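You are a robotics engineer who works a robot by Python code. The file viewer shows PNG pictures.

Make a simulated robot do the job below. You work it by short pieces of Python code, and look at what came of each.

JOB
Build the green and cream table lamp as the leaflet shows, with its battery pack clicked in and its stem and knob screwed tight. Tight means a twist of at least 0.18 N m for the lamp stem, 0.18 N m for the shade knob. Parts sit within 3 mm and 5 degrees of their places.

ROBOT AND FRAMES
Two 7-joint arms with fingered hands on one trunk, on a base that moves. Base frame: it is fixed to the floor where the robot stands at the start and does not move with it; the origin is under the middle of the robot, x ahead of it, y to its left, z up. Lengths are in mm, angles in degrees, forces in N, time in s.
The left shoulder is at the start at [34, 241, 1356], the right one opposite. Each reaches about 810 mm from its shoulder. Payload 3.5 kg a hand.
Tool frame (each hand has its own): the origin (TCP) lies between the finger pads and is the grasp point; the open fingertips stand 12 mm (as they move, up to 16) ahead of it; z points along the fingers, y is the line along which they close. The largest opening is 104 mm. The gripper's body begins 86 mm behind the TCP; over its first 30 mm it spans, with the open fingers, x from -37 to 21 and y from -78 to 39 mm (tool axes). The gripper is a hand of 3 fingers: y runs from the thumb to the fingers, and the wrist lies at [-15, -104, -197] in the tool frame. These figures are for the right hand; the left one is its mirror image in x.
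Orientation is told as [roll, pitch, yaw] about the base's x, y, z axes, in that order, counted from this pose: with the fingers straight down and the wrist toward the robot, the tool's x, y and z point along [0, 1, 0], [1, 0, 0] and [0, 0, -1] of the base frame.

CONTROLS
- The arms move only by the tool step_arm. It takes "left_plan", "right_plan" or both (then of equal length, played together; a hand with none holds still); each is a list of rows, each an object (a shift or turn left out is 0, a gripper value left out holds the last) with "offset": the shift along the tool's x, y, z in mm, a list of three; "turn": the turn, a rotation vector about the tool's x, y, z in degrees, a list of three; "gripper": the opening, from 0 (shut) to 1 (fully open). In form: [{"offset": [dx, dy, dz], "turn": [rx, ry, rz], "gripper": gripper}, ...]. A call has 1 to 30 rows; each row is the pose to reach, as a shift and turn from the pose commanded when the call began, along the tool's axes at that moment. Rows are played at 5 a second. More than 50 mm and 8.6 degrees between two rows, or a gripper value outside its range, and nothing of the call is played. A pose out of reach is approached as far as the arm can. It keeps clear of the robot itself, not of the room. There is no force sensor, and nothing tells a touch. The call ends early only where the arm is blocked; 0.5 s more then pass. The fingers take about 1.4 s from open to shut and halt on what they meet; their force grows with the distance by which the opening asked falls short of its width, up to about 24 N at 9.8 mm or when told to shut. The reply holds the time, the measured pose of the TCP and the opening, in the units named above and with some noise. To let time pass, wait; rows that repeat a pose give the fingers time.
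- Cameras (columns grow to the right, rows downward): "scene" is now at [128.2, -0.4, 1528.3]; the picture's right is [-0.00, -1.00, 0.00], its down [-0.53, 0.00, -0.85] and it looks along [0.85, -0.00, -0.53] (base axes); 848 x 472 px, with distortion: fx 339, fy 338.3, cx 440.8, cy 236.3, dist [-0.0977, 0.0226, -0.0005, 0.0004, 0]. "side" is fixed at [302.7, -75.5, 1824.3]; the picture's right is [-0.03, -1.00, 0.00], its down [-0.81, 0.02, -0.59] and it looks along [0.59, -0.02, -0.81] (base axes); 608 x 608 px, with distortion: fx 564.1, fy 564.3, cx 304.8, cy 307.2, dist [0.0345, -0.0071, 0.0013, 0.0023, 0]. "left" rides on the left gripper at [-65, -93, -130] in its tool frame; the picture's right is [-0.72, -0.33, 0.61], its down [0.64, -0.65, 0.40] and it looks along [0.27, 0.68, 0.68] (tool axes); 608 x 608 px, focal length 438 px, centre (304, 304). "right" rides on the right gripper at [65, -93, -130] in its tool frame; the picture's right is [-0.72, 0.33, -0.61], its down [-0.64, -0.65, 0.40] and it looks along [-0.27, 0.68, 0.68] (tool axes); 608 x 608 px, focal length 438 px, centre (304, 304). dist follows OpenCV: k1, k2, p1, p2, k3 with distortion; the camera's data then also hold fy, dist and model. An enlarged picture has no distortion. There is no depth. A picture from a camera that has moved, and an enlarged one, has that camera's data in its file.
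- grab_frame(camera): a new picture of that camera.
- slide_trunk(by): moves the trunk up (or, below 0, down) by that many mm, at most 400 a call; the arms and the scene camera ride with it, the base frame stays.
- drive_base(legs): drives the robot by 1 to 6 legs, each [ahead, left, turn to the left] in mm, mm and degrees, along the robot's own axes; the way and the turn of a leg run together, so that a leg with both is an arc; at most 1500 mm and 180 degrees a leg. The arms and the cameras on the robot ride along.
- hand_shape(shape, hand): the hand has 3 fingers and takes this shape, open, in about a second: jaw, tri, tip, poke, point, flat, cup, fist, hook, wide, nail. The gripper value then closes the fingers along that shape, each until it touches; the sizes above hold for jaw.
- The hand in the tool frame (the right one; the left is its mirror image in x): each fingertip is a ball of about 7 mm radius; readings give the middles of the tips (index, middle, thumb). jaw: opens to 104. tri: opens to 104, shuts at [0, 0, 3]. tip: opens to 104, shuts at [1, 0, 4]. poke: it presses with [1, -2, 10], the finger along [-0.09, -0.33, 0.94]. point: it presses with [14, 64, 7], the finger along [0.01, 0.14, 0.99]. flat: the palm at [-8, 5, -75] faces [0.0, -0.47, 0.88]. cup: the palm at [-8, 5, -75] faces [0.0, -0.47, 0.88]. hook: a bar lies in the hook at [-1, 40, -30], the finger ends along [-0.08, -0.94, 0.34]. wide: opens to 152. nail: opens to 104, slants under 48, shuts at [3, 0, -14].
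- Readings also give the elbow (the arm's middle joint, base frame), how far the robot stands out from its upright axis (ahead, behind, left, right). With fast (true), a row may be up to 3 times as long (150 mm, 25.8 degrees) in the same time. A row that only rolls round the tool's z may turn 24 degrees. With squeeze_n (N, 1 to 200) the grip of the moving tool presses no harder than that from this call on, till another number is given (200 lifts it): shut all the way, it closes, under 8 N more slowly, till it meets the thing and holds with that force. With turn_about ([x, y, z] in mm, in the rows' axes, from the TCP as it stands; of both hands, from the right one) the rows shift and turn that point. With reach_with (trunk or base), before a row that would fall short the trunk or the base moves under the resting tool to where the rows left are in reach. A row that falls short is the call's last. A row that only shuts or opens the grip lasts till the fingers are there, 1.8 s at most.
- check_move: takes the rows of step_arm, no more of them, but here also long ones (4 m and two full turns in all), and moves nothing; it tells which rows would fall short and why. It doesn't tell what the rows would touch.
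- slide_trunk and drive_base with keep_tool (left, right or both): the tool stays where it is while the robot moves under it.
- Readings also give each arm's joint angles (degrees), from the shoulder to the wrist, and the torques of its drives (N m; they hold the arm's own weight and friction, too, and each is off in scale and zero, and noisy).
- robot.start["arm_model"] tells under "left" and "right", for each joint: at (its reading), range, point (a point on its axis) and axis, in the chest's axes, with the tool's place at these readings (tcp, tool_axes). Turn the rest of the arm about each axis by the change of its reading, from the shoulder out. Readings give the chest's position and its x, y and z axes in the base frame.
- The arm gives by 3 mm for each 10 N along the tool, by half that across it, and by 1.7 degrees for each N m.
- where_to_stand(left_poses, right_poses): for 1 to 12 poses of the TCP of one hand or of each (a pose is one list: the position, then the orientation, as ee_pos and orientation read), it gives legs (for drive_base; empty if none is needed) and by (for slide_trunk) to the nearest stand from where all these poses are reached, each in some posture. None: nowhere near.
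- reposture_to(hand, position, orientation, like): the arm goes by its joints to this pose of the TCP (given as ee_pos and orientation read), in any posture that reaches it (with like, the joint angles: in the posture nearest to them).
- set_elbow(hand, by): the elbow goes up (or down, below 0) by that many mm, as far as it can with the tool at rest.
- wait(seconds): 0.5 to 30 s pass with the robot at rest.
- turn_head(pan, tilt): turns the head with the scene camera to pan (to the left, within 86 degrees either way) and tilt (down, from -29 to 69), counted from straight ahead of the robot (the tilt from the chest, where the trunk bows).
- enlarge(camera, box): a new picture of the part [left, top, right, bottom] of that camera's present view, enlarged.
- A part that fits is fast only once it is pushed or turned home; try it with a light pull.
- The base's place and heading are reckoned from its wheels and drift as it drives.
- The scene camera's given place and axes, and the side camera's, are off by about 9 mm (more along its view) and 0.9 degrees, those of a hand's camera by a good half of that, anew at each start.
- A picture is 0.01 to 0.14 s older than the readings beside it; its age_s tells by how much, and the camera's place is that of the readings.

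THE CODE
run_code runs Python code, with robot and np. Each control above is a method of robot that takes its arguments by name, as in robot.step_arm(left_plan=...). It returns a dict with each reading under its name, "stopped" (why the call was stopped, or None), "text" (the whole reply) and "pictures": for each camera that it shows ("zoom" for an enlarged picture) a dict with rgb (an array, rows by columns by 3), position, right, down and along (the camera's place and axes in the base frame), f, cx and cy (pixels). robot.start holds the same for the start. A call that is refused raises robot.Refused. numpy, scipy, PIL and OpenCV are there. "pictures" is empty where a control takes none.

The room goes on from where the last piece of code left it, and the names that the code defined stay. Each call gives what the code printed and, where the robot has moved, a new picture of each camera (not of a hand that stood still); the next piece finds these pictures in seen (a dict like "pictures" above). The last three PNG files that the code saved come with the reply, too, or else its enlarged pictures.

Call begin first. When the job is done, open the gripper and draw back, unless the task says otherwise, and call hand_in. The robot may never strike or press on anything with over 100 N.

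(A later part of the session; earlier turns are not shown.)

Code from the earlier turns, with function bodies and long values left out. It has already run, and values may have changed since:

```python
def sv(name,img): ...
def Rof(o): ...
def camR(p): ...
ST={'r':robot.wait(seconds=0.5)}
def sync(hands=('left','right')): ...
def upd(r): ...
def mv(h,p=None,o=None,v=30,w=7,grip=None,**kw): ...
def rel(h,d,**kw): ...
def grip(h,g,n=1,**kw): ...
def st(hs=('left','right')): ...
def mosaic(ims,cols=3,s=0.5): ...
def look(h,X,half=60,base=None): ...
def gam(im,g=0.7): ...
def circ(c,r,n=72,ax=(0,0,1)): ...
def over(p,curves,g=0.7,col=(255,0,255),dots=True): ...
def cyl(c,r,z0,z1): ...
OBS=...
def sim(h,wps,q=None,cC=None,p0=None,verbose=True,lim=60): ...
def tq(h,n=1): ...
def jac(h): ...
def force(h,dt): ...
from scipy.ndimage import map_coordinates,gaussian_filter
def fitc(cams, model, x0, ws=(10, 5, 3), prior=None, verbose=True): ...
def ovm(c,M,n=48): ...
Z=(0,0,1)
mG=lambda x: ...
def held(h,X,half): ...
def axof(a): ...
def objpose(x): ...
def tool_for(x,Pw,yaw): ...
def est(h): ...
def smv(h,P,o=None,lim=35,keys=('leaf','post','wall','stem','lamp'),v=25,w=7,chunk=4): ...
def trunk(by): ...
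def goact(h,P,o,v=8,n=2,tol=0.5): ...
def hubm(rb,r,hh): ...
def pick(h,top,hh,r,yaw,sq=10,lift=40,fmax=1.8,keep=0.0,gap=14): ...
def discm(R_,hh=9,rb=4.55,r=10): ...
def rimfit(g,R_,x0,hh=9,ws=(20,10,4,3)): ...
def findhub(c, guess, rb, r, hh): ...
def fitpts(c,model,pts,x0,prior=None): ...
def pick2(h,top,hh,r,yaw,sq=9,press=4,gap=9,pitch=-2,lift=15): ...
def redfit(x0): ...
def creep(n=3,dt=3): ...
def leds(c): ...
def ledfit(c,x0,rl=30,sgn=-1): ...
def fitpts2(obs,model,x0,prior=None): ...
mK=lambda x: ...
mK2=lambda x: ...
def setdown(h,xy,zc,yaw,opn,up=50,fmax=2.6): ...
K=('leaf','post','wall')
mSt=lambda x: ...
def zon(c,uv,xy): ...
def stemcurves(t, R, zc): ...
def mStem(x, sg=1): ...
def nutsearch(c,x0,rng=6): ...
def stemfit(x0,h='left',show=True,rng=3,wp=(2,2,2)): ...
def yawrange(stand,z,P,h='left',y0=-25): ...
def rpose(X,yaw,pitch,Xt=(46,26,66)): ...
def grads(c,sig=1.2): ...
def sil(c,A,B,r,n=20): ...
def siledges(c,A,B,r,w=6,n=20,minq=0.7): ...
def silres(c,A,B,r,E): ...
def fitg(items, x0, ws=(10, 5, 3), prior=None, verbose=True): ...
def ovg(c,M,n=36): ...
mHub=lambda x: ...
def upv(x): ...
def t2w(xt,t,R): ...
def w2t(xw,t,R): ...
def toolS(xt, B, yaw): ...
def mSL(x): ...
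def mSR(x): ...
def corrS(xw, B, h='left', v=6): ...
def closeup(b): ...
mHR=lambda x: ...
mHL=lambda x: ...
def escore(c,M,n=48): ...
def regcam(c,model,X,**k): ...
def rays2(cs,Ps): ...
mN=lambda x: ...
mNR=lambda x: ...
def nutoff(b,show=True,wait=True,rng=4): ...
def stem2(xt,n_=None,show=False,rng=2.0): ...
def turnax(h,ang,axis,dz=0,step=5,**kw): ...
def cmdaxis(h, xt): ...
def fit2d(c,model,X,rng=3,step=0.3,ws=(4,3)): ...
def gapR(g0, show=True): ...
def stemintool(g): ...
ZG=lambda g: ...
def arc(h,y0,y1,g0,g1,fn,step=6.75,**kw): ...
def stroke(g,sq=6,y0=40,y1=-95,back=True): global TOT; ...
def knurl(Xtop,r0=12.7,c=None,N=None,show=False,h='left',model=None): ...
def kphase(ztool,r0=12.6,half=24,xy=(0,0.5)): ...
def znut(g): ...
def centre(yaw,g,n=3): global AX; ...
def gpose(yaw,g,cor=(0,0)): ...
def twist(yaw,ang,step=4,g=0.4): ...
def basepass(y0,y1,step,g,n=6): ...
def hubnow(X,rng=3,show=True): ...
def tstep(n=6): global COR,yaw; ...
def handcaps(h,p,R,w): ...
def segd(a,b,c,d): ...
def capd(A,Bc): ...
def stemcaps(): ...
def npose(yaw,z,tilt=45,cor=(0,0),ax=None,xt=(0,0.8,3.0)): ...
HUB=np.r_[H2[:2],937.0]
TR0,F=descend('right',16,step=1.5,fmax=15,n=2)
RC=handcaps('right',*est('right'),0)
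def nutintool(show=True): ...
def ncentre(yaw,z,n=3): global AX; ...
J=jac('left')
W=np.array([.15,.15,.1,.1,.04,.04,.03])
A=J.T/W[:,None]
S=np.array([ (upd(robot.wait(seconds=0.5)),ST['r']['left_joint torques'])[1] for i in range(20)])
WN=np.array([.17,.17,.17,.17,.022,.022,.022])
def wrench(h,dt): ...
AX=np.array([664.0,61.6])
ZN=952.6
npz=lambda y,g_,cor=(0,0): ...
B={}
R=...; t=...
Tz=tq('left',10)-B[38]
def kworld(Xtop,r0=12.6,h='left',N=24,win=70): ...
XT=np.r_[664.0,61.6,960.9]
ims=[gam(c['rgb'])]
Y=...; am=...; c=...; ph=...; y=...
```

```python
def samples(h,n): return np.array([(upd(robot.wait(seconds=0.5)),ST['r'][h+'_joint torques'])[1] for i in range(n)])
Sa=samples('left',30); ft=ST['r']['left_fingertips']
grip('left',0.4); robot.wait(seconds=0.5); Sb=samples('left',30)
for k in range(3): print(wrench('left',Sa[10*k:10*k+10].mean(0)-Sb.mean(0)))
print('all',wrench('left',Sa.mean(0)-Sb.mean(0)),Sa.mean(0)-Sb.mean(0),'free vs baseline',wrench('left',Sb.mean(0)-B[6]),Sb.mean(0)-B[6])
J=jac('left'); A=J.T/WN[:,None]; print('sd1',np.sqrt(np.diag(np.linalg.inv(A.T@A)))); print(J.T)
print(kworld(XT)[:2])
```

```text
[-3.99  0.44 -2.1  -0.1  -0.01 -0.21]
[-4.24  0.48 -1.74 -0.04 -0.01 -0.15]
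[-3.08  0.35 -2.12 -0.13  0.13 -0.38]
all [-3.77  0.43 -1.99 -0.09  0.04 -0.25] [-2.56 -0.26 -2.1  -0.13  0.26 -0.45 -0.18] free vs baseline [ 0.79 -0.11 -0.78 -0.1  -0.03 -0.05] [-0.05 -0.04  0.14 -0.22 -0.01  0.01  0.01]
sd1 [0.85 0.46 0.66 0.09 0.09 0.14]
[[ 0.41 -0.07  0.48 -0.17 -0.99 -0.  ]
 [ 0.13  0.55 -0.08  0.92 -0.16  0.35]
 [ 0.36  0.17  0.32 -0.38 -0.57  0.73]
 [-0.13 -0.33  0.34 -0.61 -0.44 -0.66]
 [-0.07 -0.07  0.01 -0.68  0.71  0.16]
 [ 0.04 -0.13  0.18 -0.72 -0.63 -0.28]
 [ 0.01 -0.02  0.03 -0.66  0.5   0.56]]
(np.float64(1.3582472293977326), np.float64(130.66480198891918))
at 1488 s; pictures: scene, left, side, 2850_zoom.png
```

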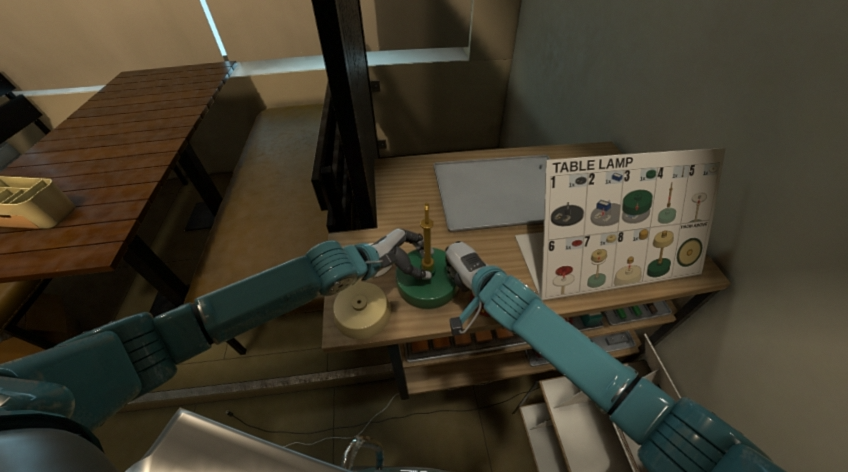

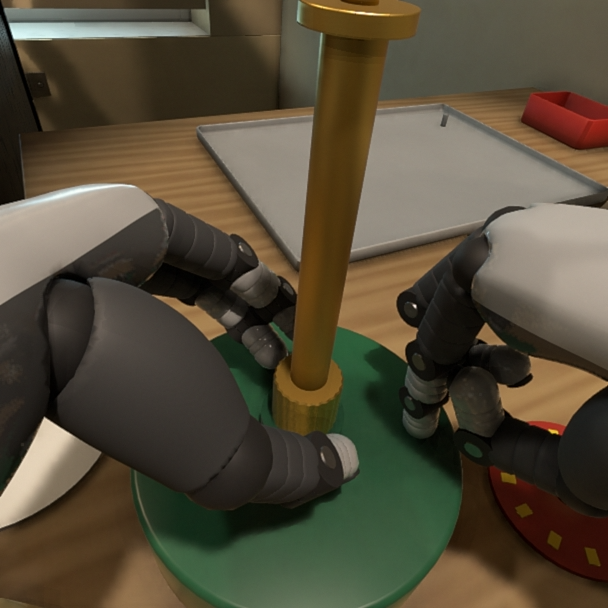

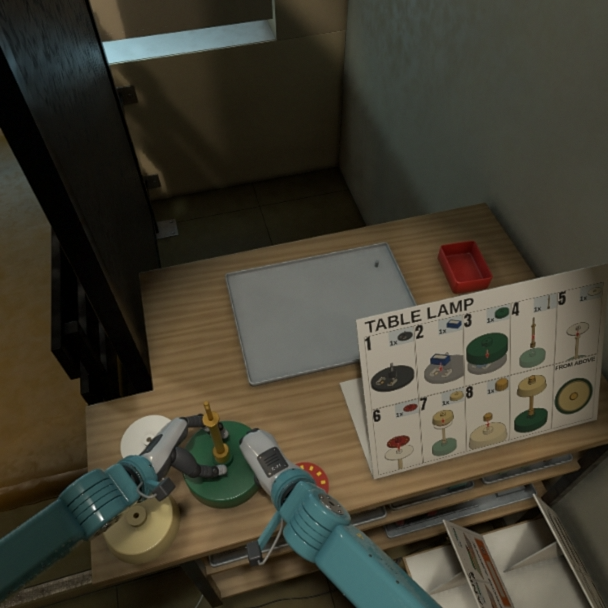

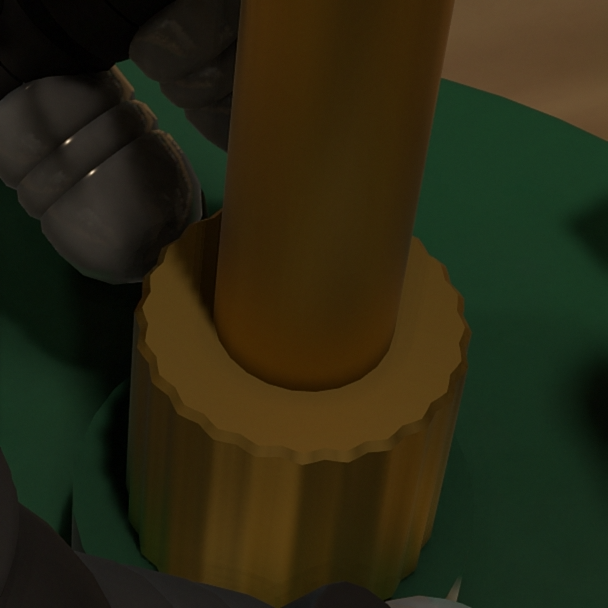

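```python
ref=look('left',XT,22)
arc('left',6,50,0,0,npz); arc('left',50,47,0,0,npz,step=3)
grip('left',0.0,n=3,squeeze_n=200); print(ST['r']['left_opening'],ST['r']['left_fingertips'])
arc('left',47,20,0,0,npz,step=4)
Sa=samples('left',20); print(ST['r']['left_opening'],ST['r']['left_fingertips'])
im1=gam(look('left',XT,30)['rgb'])
grip('left',0.4); robot.wait(seconds=0.5); Sb=samples('left',24)
for k in range(4): print(wrench('left',Sa[5*k:5*k+5].mean(0)-Sb.mean(0)))
print('all',wrench('left',Sa.mean(0)-Sb.mean(0)),Sa.mean(0)-Sb.mean(0))
J=jac('left'); A=J.T/WN[:,None]; print('sd1',np.sqrt(np.diag(np.linalg.inv(A.T@A))))
arc('left',20,6,0,0,npz,step=4); robot.wait(seconds=0.5); new=look('left',XT,22)
sv('m.png',mosaic([gam(ref['rgb']),gam(new['rgb']),im1],3,0.8))
```

```text
18.2 [[-8.3, 15.8, 4.1], [9.0, 17.4, 3.9], [0.3, -18.1, 3.3]]
16.5 [[-9.1, 14.8, 2.4], [8.8, 16.0, 3.0], [-1.0, -16.5, 3.1]]
[-2.19  1.65  1.41 -0.05  0.11 -0.22]
[-2.58  2.34  1.81 -0.01  0.09 -0.26]
[-3.24  2.57  1.71 -0.05 -0.08 -0.18]
[-2.38  3.22  1.5  -0.08 -0.   -0.3 ]
all [-2.6   2.45  1.61 -0.04  0.03 -0.24] [-0.47  0.75 -0.08  0.21  0.01 -0.06 -0.12]
sd1 [0.78 0.51 0.63 0.07 0.08 0.09]
at 1520 s; pictures: scene, side, m.png
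```

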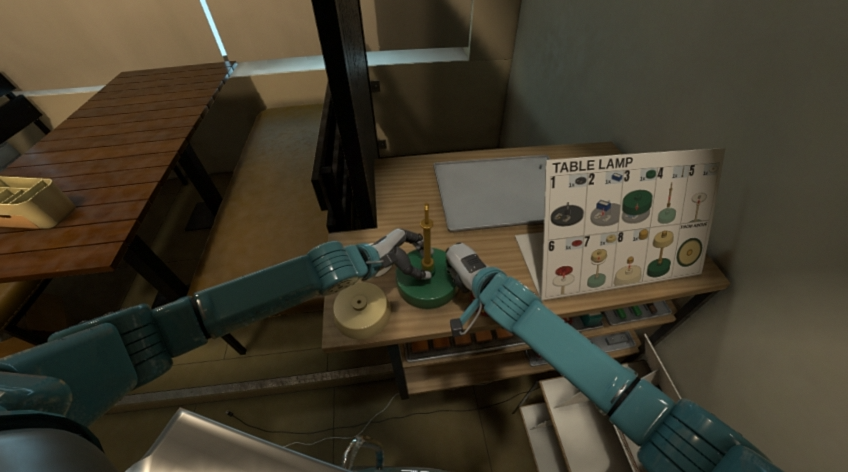

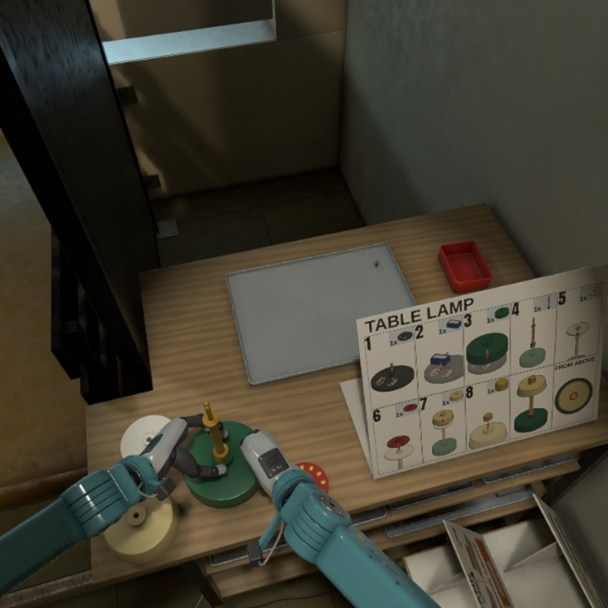

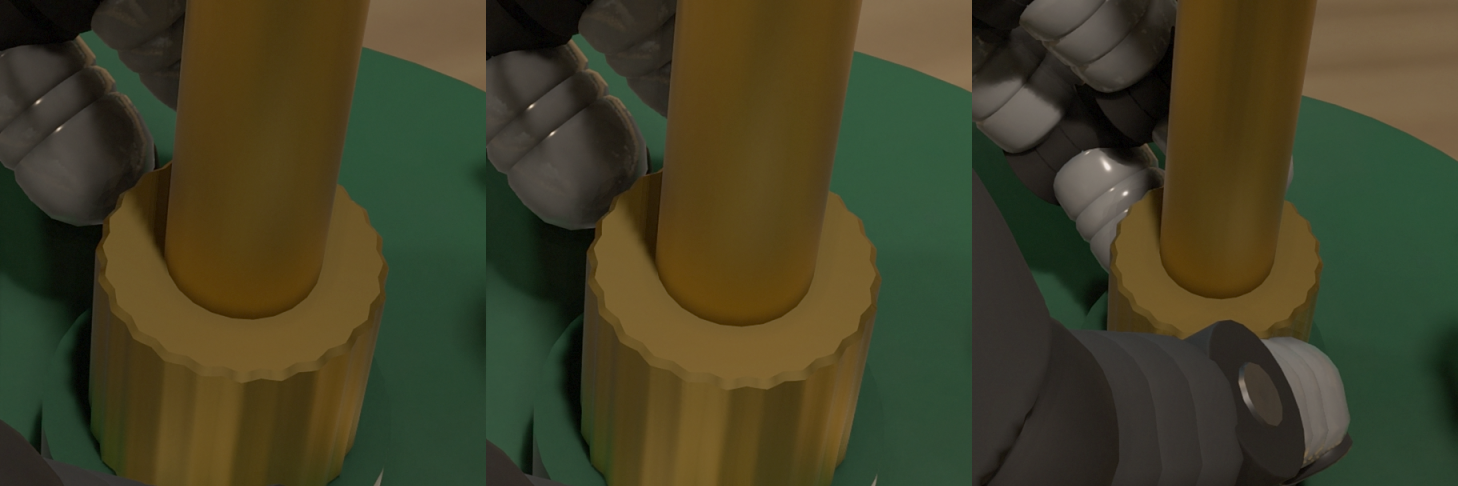

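```python
def unroll(Xtop,r0=12.6,h='left',a_mid=None,win=80):
    c=look(h,Xtop,24)
    Y=fit2d(c,lambda x:([(x,r0,Z,None)],[]),Xtop,rng=2.8,step=0.4,ws=(5,4))
    th=np.radians(a_mid+np.arange(-win,win,0.125)); rr=np.arange(r0-1.6,r0+1.2,0.04)
    P=Y+np.stack([np.outer(np.cos(th),rr),np.outer(np.sin(th),rr),np.zeros((len(th),len(rr)))],-1)
    cc=(P-c['position'])@camR(c).T; u=cc[...,0]/cc[...,2]*c['f']+c['cx']-.5; v=cc[...,1]/cc[...,2]*c['f']+c['cy']-.5
    I=map_coordinates(gam(c['rgb'],0.6)[...,0].astype(float),[v,u],order=1).T
    lo,hi=np.percentile(I,[8,97]); return np.clip((I-lo)/(hi-lo)*255,0,255)
rel('right',[0,0,-2]); print('right',force('right',tq('right',6)-TR0),ST['r']['right_fingertips'])
arc('left',6,50,0,0,npz); arc('left',50,47,0,0,npz,step=3)
U=[unroll(XT,a_mid=190)]
grip('left',0.0,n=3,squeeze_n=200); print(ST['r']['left_opening'],ST['r']['left_fingertips']); U.append(unroll(XT,a_mid=190))
y=47
for i in range(9):
    arc('left',y,y-4,0,0,npz,step=4); y-=4; U.append(unroll(XT,a_mid=190))
Sa=samples('left',20); print(y,ST['r']['left_opening'],ST['r']['left_fingertips'])
grip('left',0.4); robot.wait(seconds=0.5); U.append(unroll(XT,a_mid=190)); Sb=samples('left',24)
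print('all',wrench('left',Sa.mean(0)-Sb.mean(0)),Sa.mean(0)-Sb.mean(0))
sv('m.png',np.vstack(U))
```

```text
right [ -2.64  -2.11 -11.72] [[1.5, 3.2, 3.8], [-8.8, -3.9, -48.0], [5.9, -3.0, -41.5]]
20.7 [[-9.5, 15.8, 4.2], [7.7, 17.0, 3.2], [0.1, -18.5, 1.5]]
11 18.7 [[-9.0, 14.9, 2.7], [9.5, 17.6, 2.1], [0.9, -16.8, 2.1]]
all [-2.67  3.64 -0.78  0.03  0.01 -0.28] [-1.76  1.65 -0.79 -0.99 -0.07 -0.6  -0.3 ]
at 1558 s; pictures: scene, left, side, m.png
```

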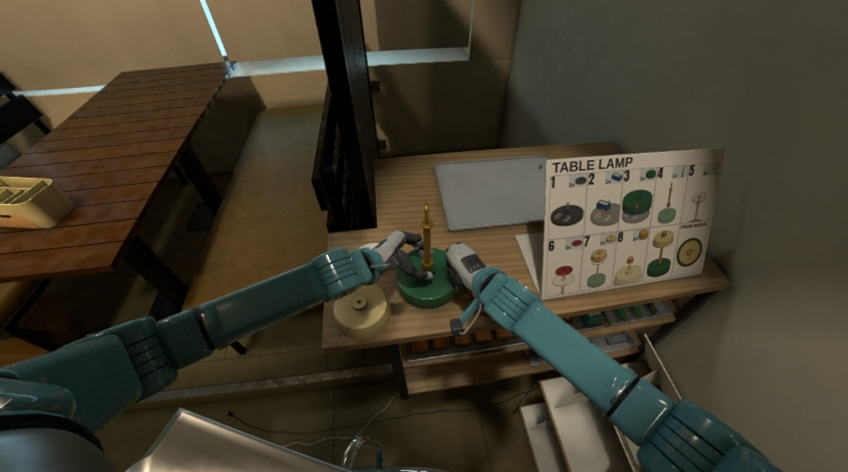

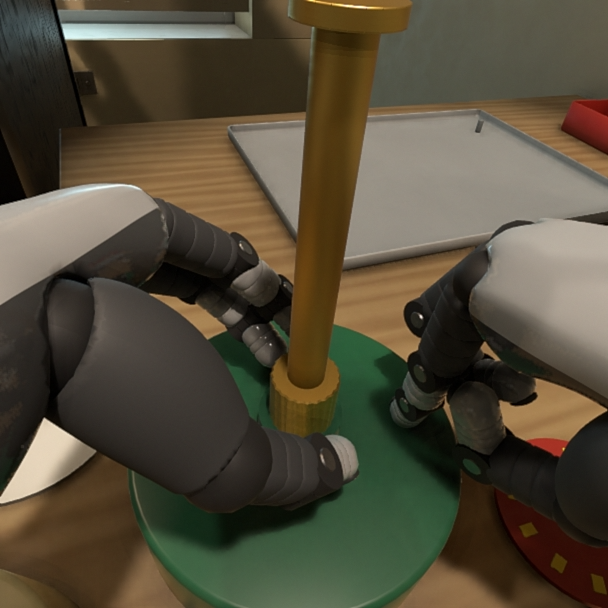

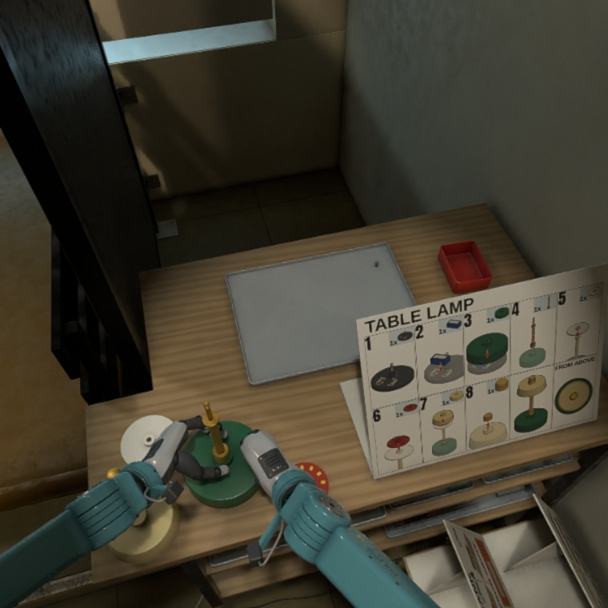

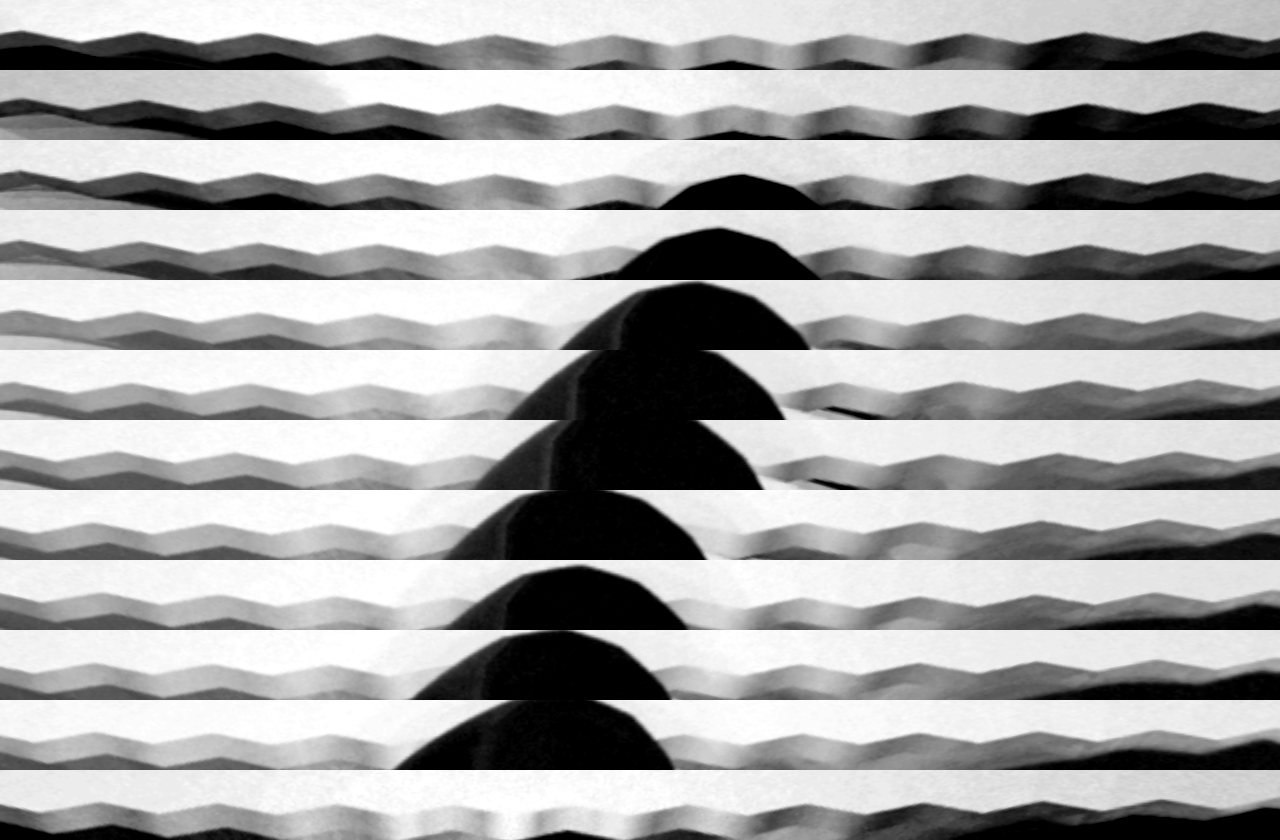

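```python
grip('left',0.45)
arc('left',11,25,0,0,npz)
p1,R1=npose(25,985); dirh=np.array([np.sin(np.radians(25)),-np.cos(np.radians(25)),0])
mv('left',p1,R1,v=10); mv('left',p1-70*dirh+[0,0,20],R1,v=15)
rel('right',[0,0,10],v=2.5); rel('right',[0,0,20],v=10); sync()
smv('right',[625,-30,990],[0,-38,28],keys=K)
robot.wait(seconds=0.5); H2=hubnow(HUB+[1,0,0],rng=4); st()
```

```text
[661.96  61.82 938.75] [0.6, 0.6]
[662.02  61.83 938.89] [0.53, 0.53]
left [ 633.4  126.6 1006.3] [-44.9   0.3  25. ] open 45.4 q [  6.1  43.6 -32.3 115.5   2.2 -47.3 104.8] elb [ 281.   419.2 1149.5] err [-0.1 -0.1  0.1]
right [624.4 -27.6 991.5] [  0.5 -37.9  27.7] open 0.3 q [ 22.6  15.  -54.1  90.5 -13.9 -21.1  41.3] elb [ 237.4 -318.  1103.4] err [-0.6  2.4  1.5]
base [137.9, 4.4, -10.0] chest [147.3, 0.0, 1375.8] out [514.0, 240.0, 514.0, 368.0] t 1565.3
at 1566 s; pictures: scene, right, left, side, l1.png, r1.png
```

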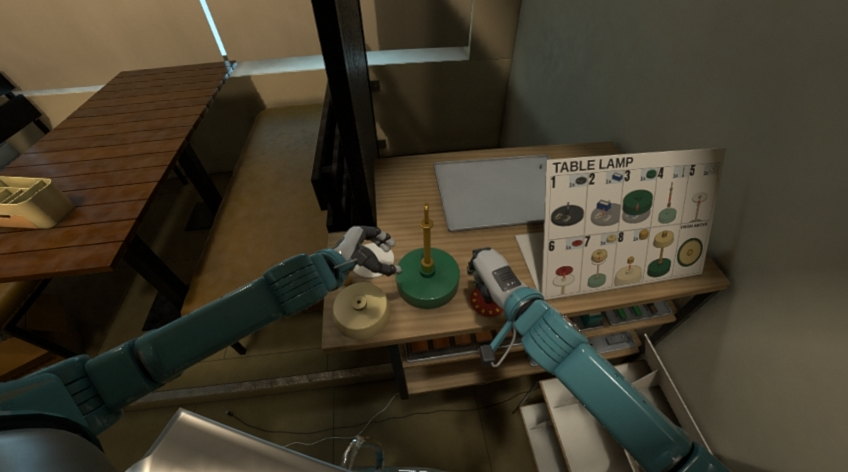

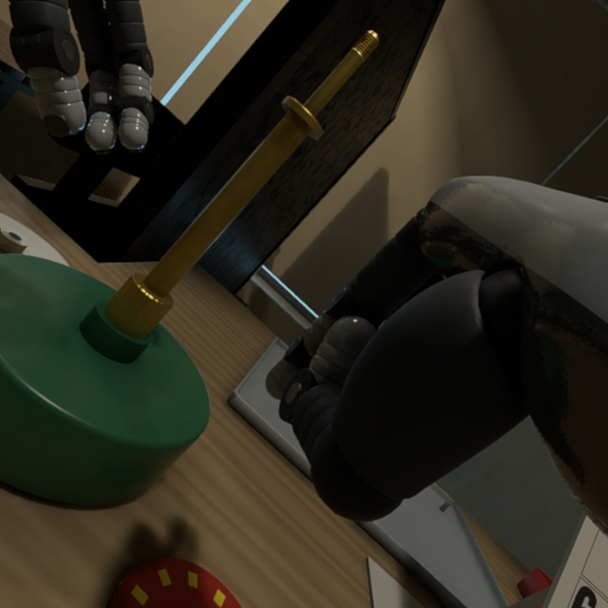

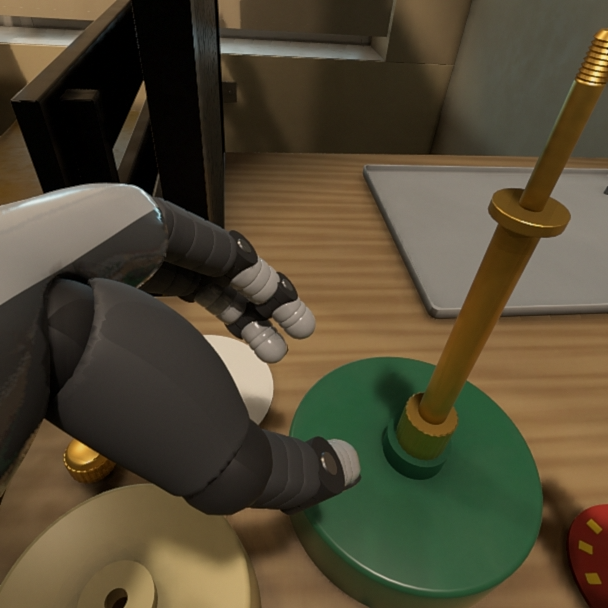

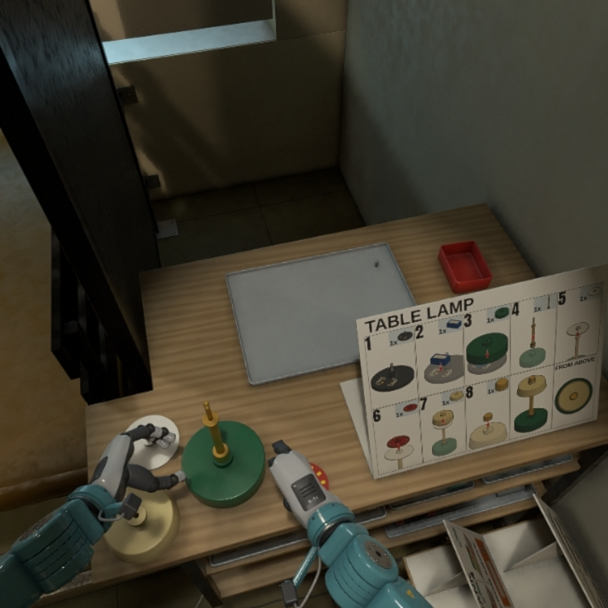

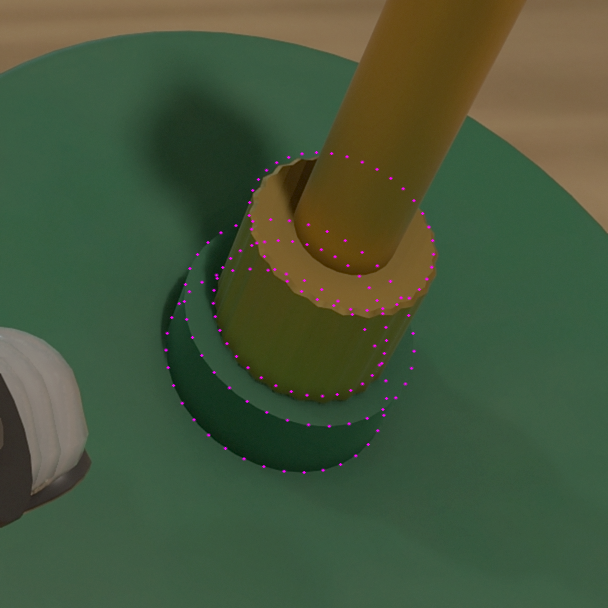

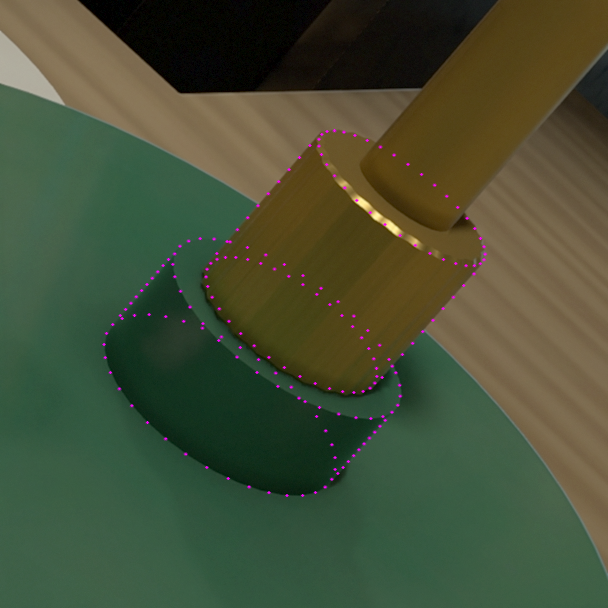

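```python
HUB=np.array([663.5,61.8,937.0]); OBS['stem']=cyl(HUB,13,940,1125); OBS['lamp']=cyl(HUB,70,884,925)
KS=('leaf','post','wall','stem')
wps=[([630,160,1040],npose(10,1000,25)[1]),([660,200,1030],Rof([0,0,-35])),([700,205,975],Rof([0,0,-45]))]
sim('left',wps+[([712,195,894],[0,-1,-45])],lim=90)
for p,R in wps: print(smv('left',p,R,keys=KS))
grip('left',0.5); robot.wait(seconds=0.5)
w1=look('left',[710,194,890],32); xw1=findhub(w1,[710,194,893.5],4.55,10,9); sv('l1.png',ovm(w1,mG(np.r_[xw1,4.55,10,9]),24)); st(('left',))
```

```text
[630, 160, 1040] q [24, 57, -41, 119, 27, -59, 82] elb [336.0, 456.0, 1214.0] e 0.0 {'stem': (83, 'fing')}
[660, 200, 1030] q [44, 60, -56, 103, 57, -50, 16] elb [375.0, 457.0, 1258.0] e 0.0 {'stem': (76, 'fing')}
[700, 205, 975] q [46, 51, -59, 81, 73, -43, -15] elb [399.0, 423.0, 1237.0] e 0.0 {'post': (59, 'fing'), 'stem': (80, 'fing')}
[712, 195, 894] q [43, 40, -60, 63, 79, -34, -30] elb [408.0, 378.0, 1199.0] e 0.0 {'post': (52, 'fing'), 'table': (51, 'fing'), 'lamp': (45, 'fing'), 'pshade': (32, 'fing'), 'stem': (89, 'fing')}
{}
{'stem': (73, 'fing')}
{'post': (60, 'fing')}
fit [713.06, 198.7, 893.17] n [[90, 90, 39]] med 0.01
left [700.7 203.8 975.3] [  0.2   0.1 -45.2] open 50.8 q [ 46.   50.7 -58.4  81.7  72.3 -43.8 -14.3] elb [ 400.7  422.  1233.2] err [ 0.7 -1.2  0.3]
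base [137.9, 4.4, -10.0] chest [147.4, 0.1, 1375.5] out [587.0, 240.0, 531.0, 368.0] t 1571.9
at 1572 s; pictures: scene, left, side, l1.png
```

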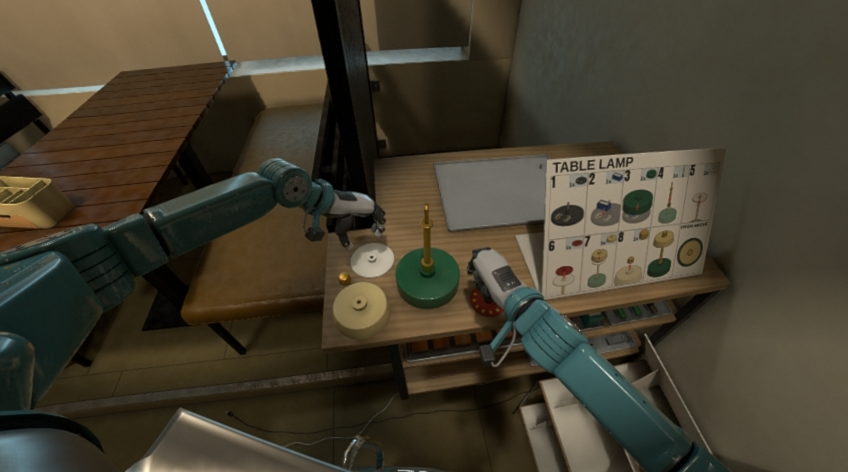

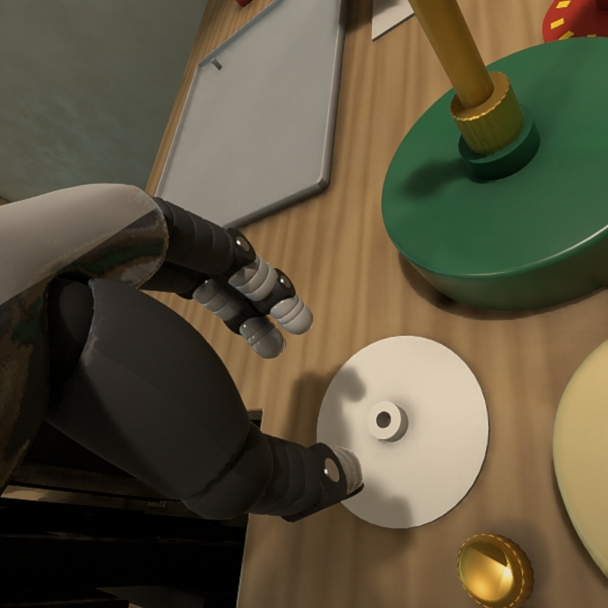

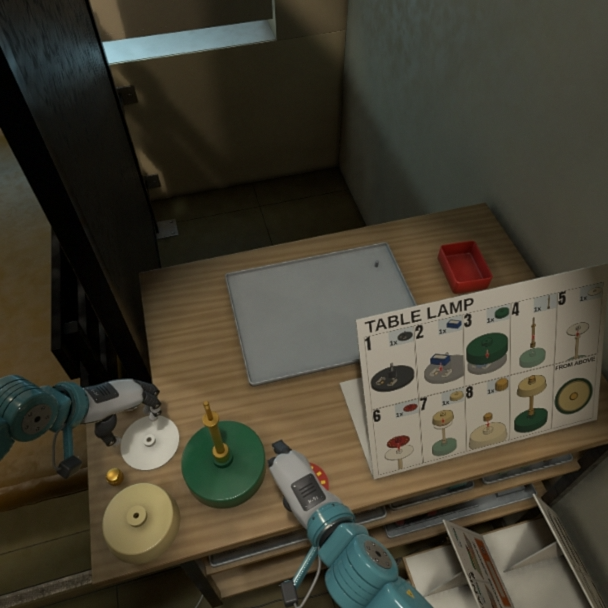

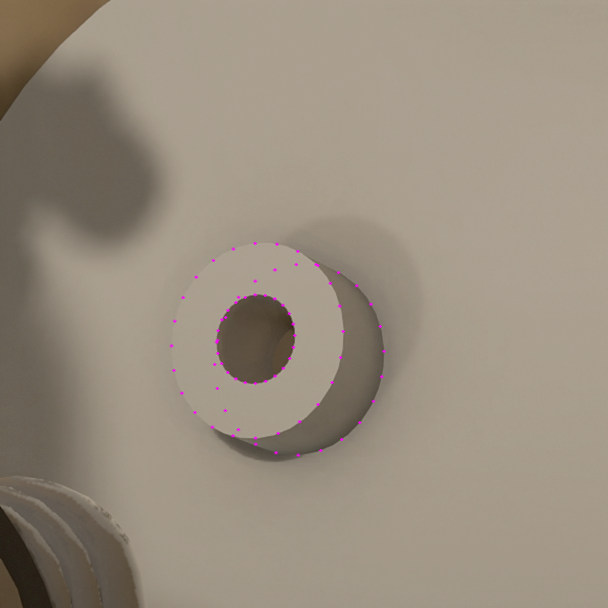

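```python
upd(robot.set_elbow(hand='left',by=-40)); sync(('left',))
pick2('left',xw1,9,10,-45,sq=5,press=3,pitch=-1,gap=8)
cW=held('left',[0,0,8],62); xW=fitc([cW],discm(51),[0,0,1.2,0,0],ws=(10,6,3)); sv('c.png',ovm(cW,discm(51)(xW),36))
```

```text
touch [713.78 198.59 894.17] [713.75 199.48 895.61] [-0.33 -0.06 -4.45]
14.2 [[-9.2, 12.2, 3.9], [6.8, 13.6, 3.8], [-0.2, -14.6, 3.1]] [-0.1   0.06 -3.34]
14.0 [[-9.1, 10.7, 3.2], [8.0, 14.3, 2.9], [-0.2, -14.6, 3.1]]
fit [1.47, -1.1, 2.06, 1.21, 0.52] n [[70, 71]] med 0.1
at 1590 s; pictures: scene, left, side, c.png
```

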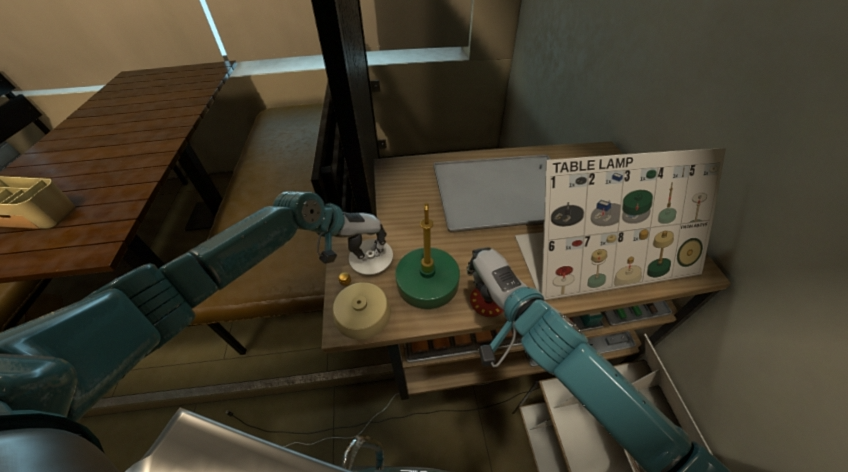

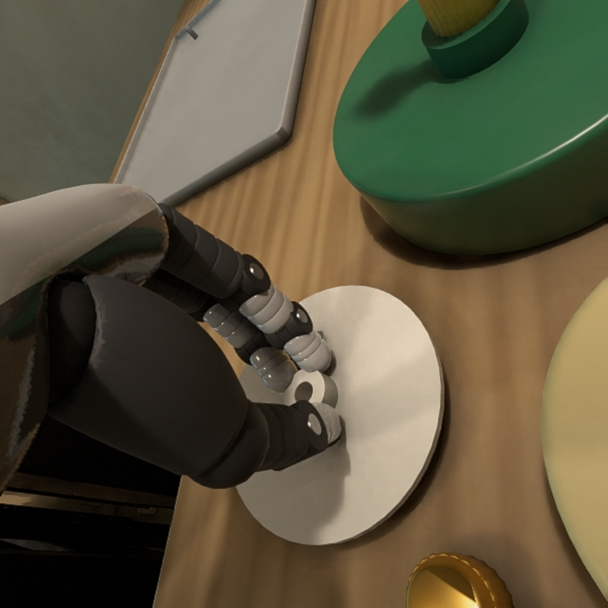

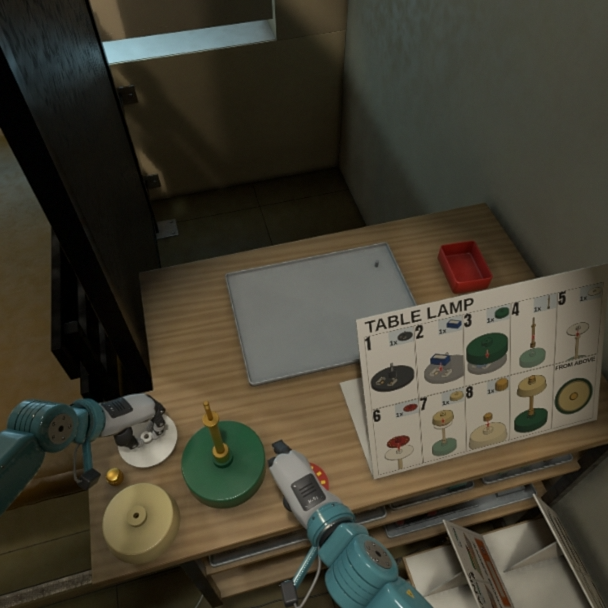

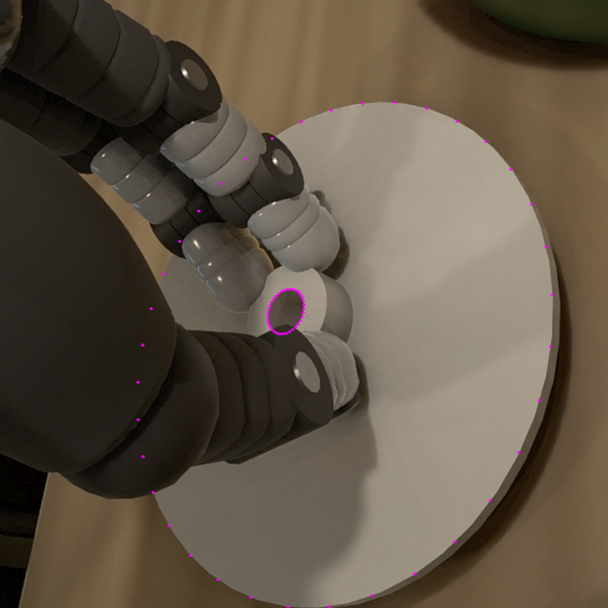

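```python
PIN=np.r_[HUB[:2],1124.6]
print(smv('left',[700,195,960],[0,-1,-45],keys=K,v=12)); print(smv('left',[685,185,1165],[0,-1,-35],keys=K,v=20))
P,R=tool_for(xW,PIN+[0,0,12+14],-30); print(smv('left',[P[0],P[1],1165],R,keys=K,v=15)); mv('left',P,R,v=8)
print(smv('right',[618,-32,1035],[0,-48,28],keys=K,v=15)); robot.wait(seconds=0.5)
cW=held('left',[0,0,8],62); xW=fitc([cW],discm(51),xW,ws=(10,6,3)); sv('c.png',ovm(cW,discm(51)(xW),36))
r1=look('right',PIN+[0,0,3],30); sv('r1.png',gam(r1['rgb'],0.5)); st()
```

```text
{'post': (65, 'fing'), 'pshade': (79, 'fing')}
{'post': (76, 'fing')}
{}
{}
fit [1.55, -1.1, 2.09, 1.22, 0.36] n [[66, 77]] med 0.24
left [ 662.4   60.  1153. ] [ -0.4  -1.4 -30.2] open 14.1 q [ 52.7  33.9 -43.5 109.4  43.1 -85.5  30.8] elb [ 446.7  347.1 1224.9] err [-1.29 -0.01  0.3 ]
right [ 616.9  -30.7 1035.3] [  0.3 -47.9  27.9] open 0.3 q [ 15.4  14.2 -46.7  96.7 -21.1 -14.   40.9] elb [ 206.6 -306.5 1088.8] err [-1.1  1.3  0.3]
base [137.9, 4.4, -10.0] chest [147.9, 1.4, 1375.2] out [563.0, 240.0, 467.0, 364.0] t 1600.0
at 1601 s; pictures: scene, right, left, side, c.png, r1.png
```

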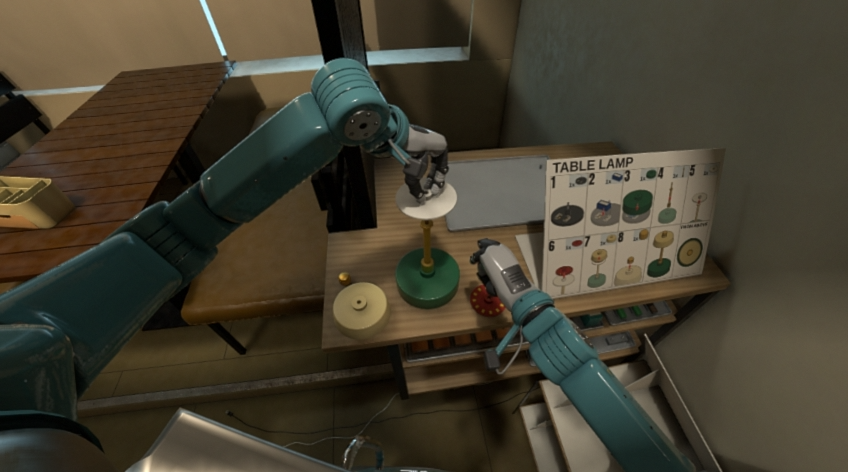

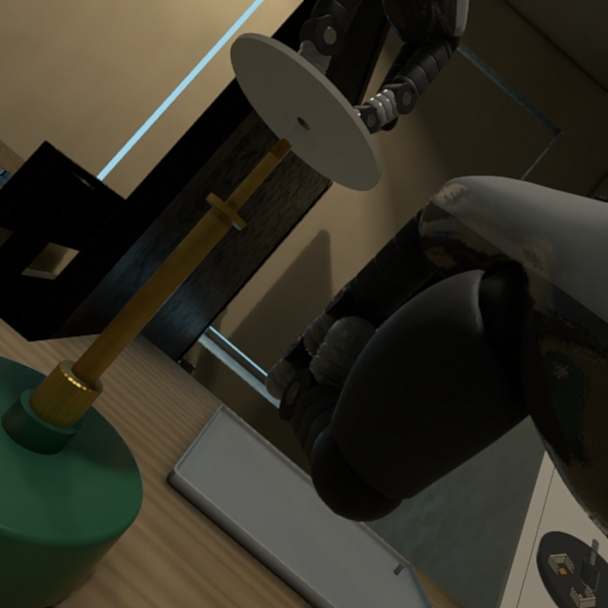

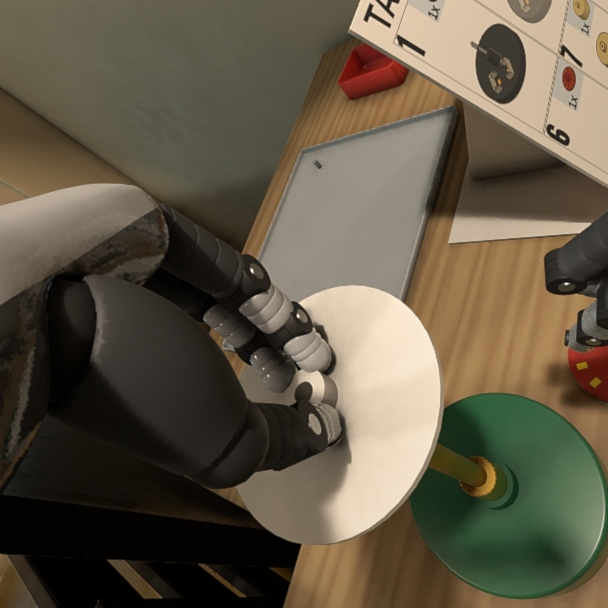

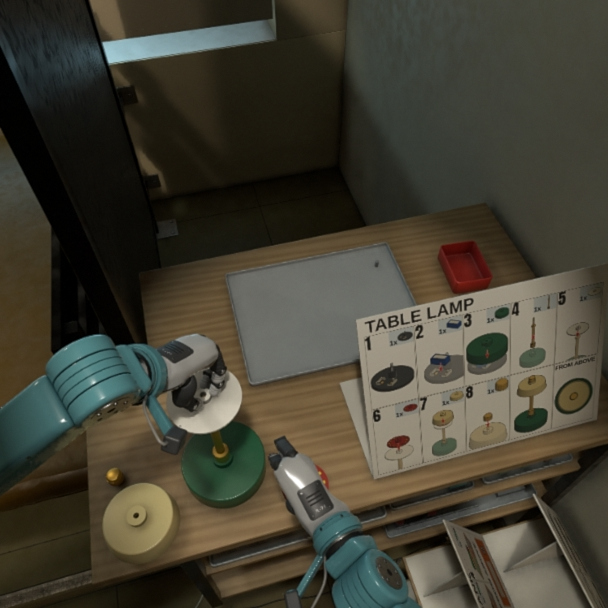

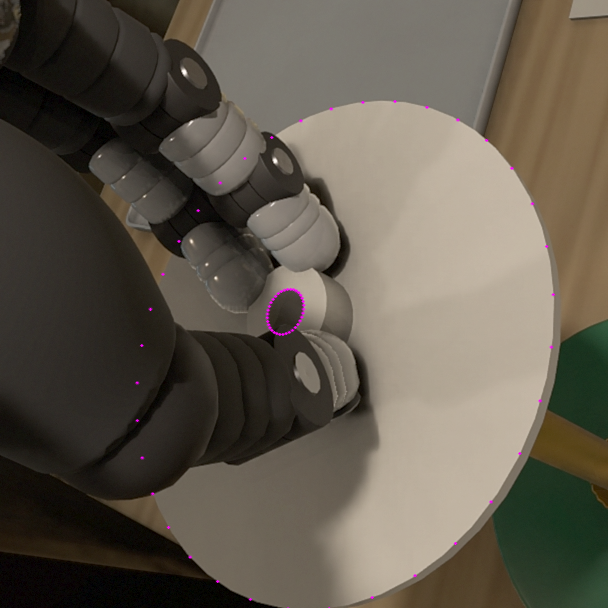

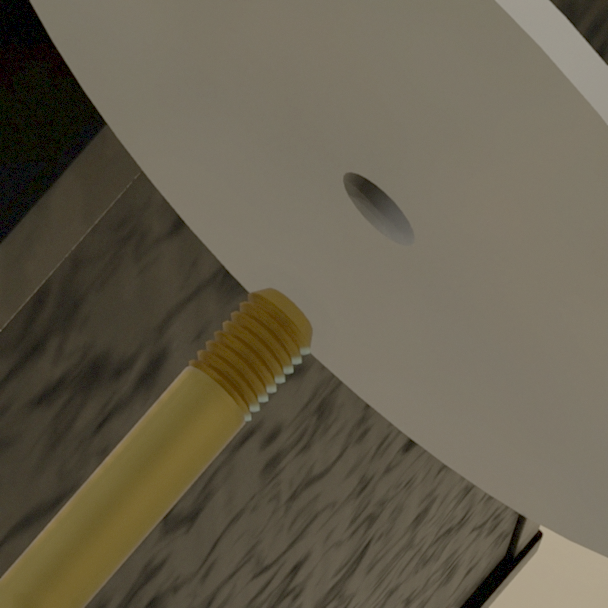

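```python
mPin=lambda x:([(x-[0,0,0.1],3.0,Z,'near'),(x-[0,0,11.2],4.0,Z,'near')],[(x-[0,0,36],x-[0,0,13],4.0)])
mBore=lambda x:([(x,4.55,Z,None)],[])
mHN=lambda x:(mHL(x)[0]+mN(x+[0,0,0.3])[0],[])
def discoff(xt,hb,fitf,show=True,zg=None):
    # xt: hub top in tool; hb: bore length. Returns underside bore centre relative to the pin top
    robot.wait(seconds=0.5)
    xt=fitf(xt)
    lz,s1=regcam(look('left',HUB+[0,0,12],40),mHN,HUB,rng=3,step=0.4)
    t,R=lz['tool']; top=t+R@xt[:3]+s1; u=R@axof(xt[3:5]); Bl=top-hb*u
    rz,s2=regcam(look('right',PIN+[0,0,-6],28),mPin,PIN,rng=3.2,step=0.4)
    Br=fit2d(rz,mBore,Bl,rng=3.2,step=0.3)
    cl=dict(position=lz['position']-hb*u); X,res=rays2([cl,rz],[Bl,Br])
    d=PIN-rz['position']; d[2]=0; d/=np.linalg.norm(d); e=np.cross(Z,d)
    o=rz['position']; v=Br-o; Q=o+v*((X-o)@d)/(v@d)
    print('left-only',np.round(Bl-PIN,2),'both',np.round(X-PIN,2),res,'right lat %.2f depth %.2f'%((Q-PIN)@e,(Q-PIN)@d),'tilt',np.round(np.degrees(u[:2]),1),'reg',np.round(s1,1),np.round(s2,1))
    if show: a_=mPin(PIN); sv('r1.png',over(rz,[circ(C,r,24) for C,r,ax,arc in a_[0]+mBore(Br)[0]]+sil(rz,*a_[1][0],8),g=0.5)); sv('l1.png',ovg(lz,mHN(HUB),24))
    return Q-PIN,xt
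def fitW(x):
    c=held('left',[0,0,8],62); return fitc([c],discm(51),x,ws=(6,3),verbose=False)
e,xW=discoff(xW,12,fitW)
rel('left',[-e[0],-e[1],3.5-e[2]],v=5)
e,xW=discoff(xW,12,fitW); print(xW)
```

```text
left-only [-1.73 -0.54 13.76] both [-0.99 -0.51 12.98] [0.04, 0.04] right lat -0.02 depth -1.11 tilt [-0.2  0.2] reg [-0.5 -1.1 -0.2] [ 0.7 -0.3 -1.5]
left-only [0.17 0.98 4.33] both [0.71 0.93 3.83] [0.11, 0.11] right lat 0.39 depth 1.06 tilt [-0.1  0.2] reg [ 0.5 -0.3  0.2] [ 0.4 -0.2 -0.9]
[ 1.57 -1.09  2.11  1.24  0.36]
at 1602 s; pictures: scene, left, side, r1.png, l1.png
```

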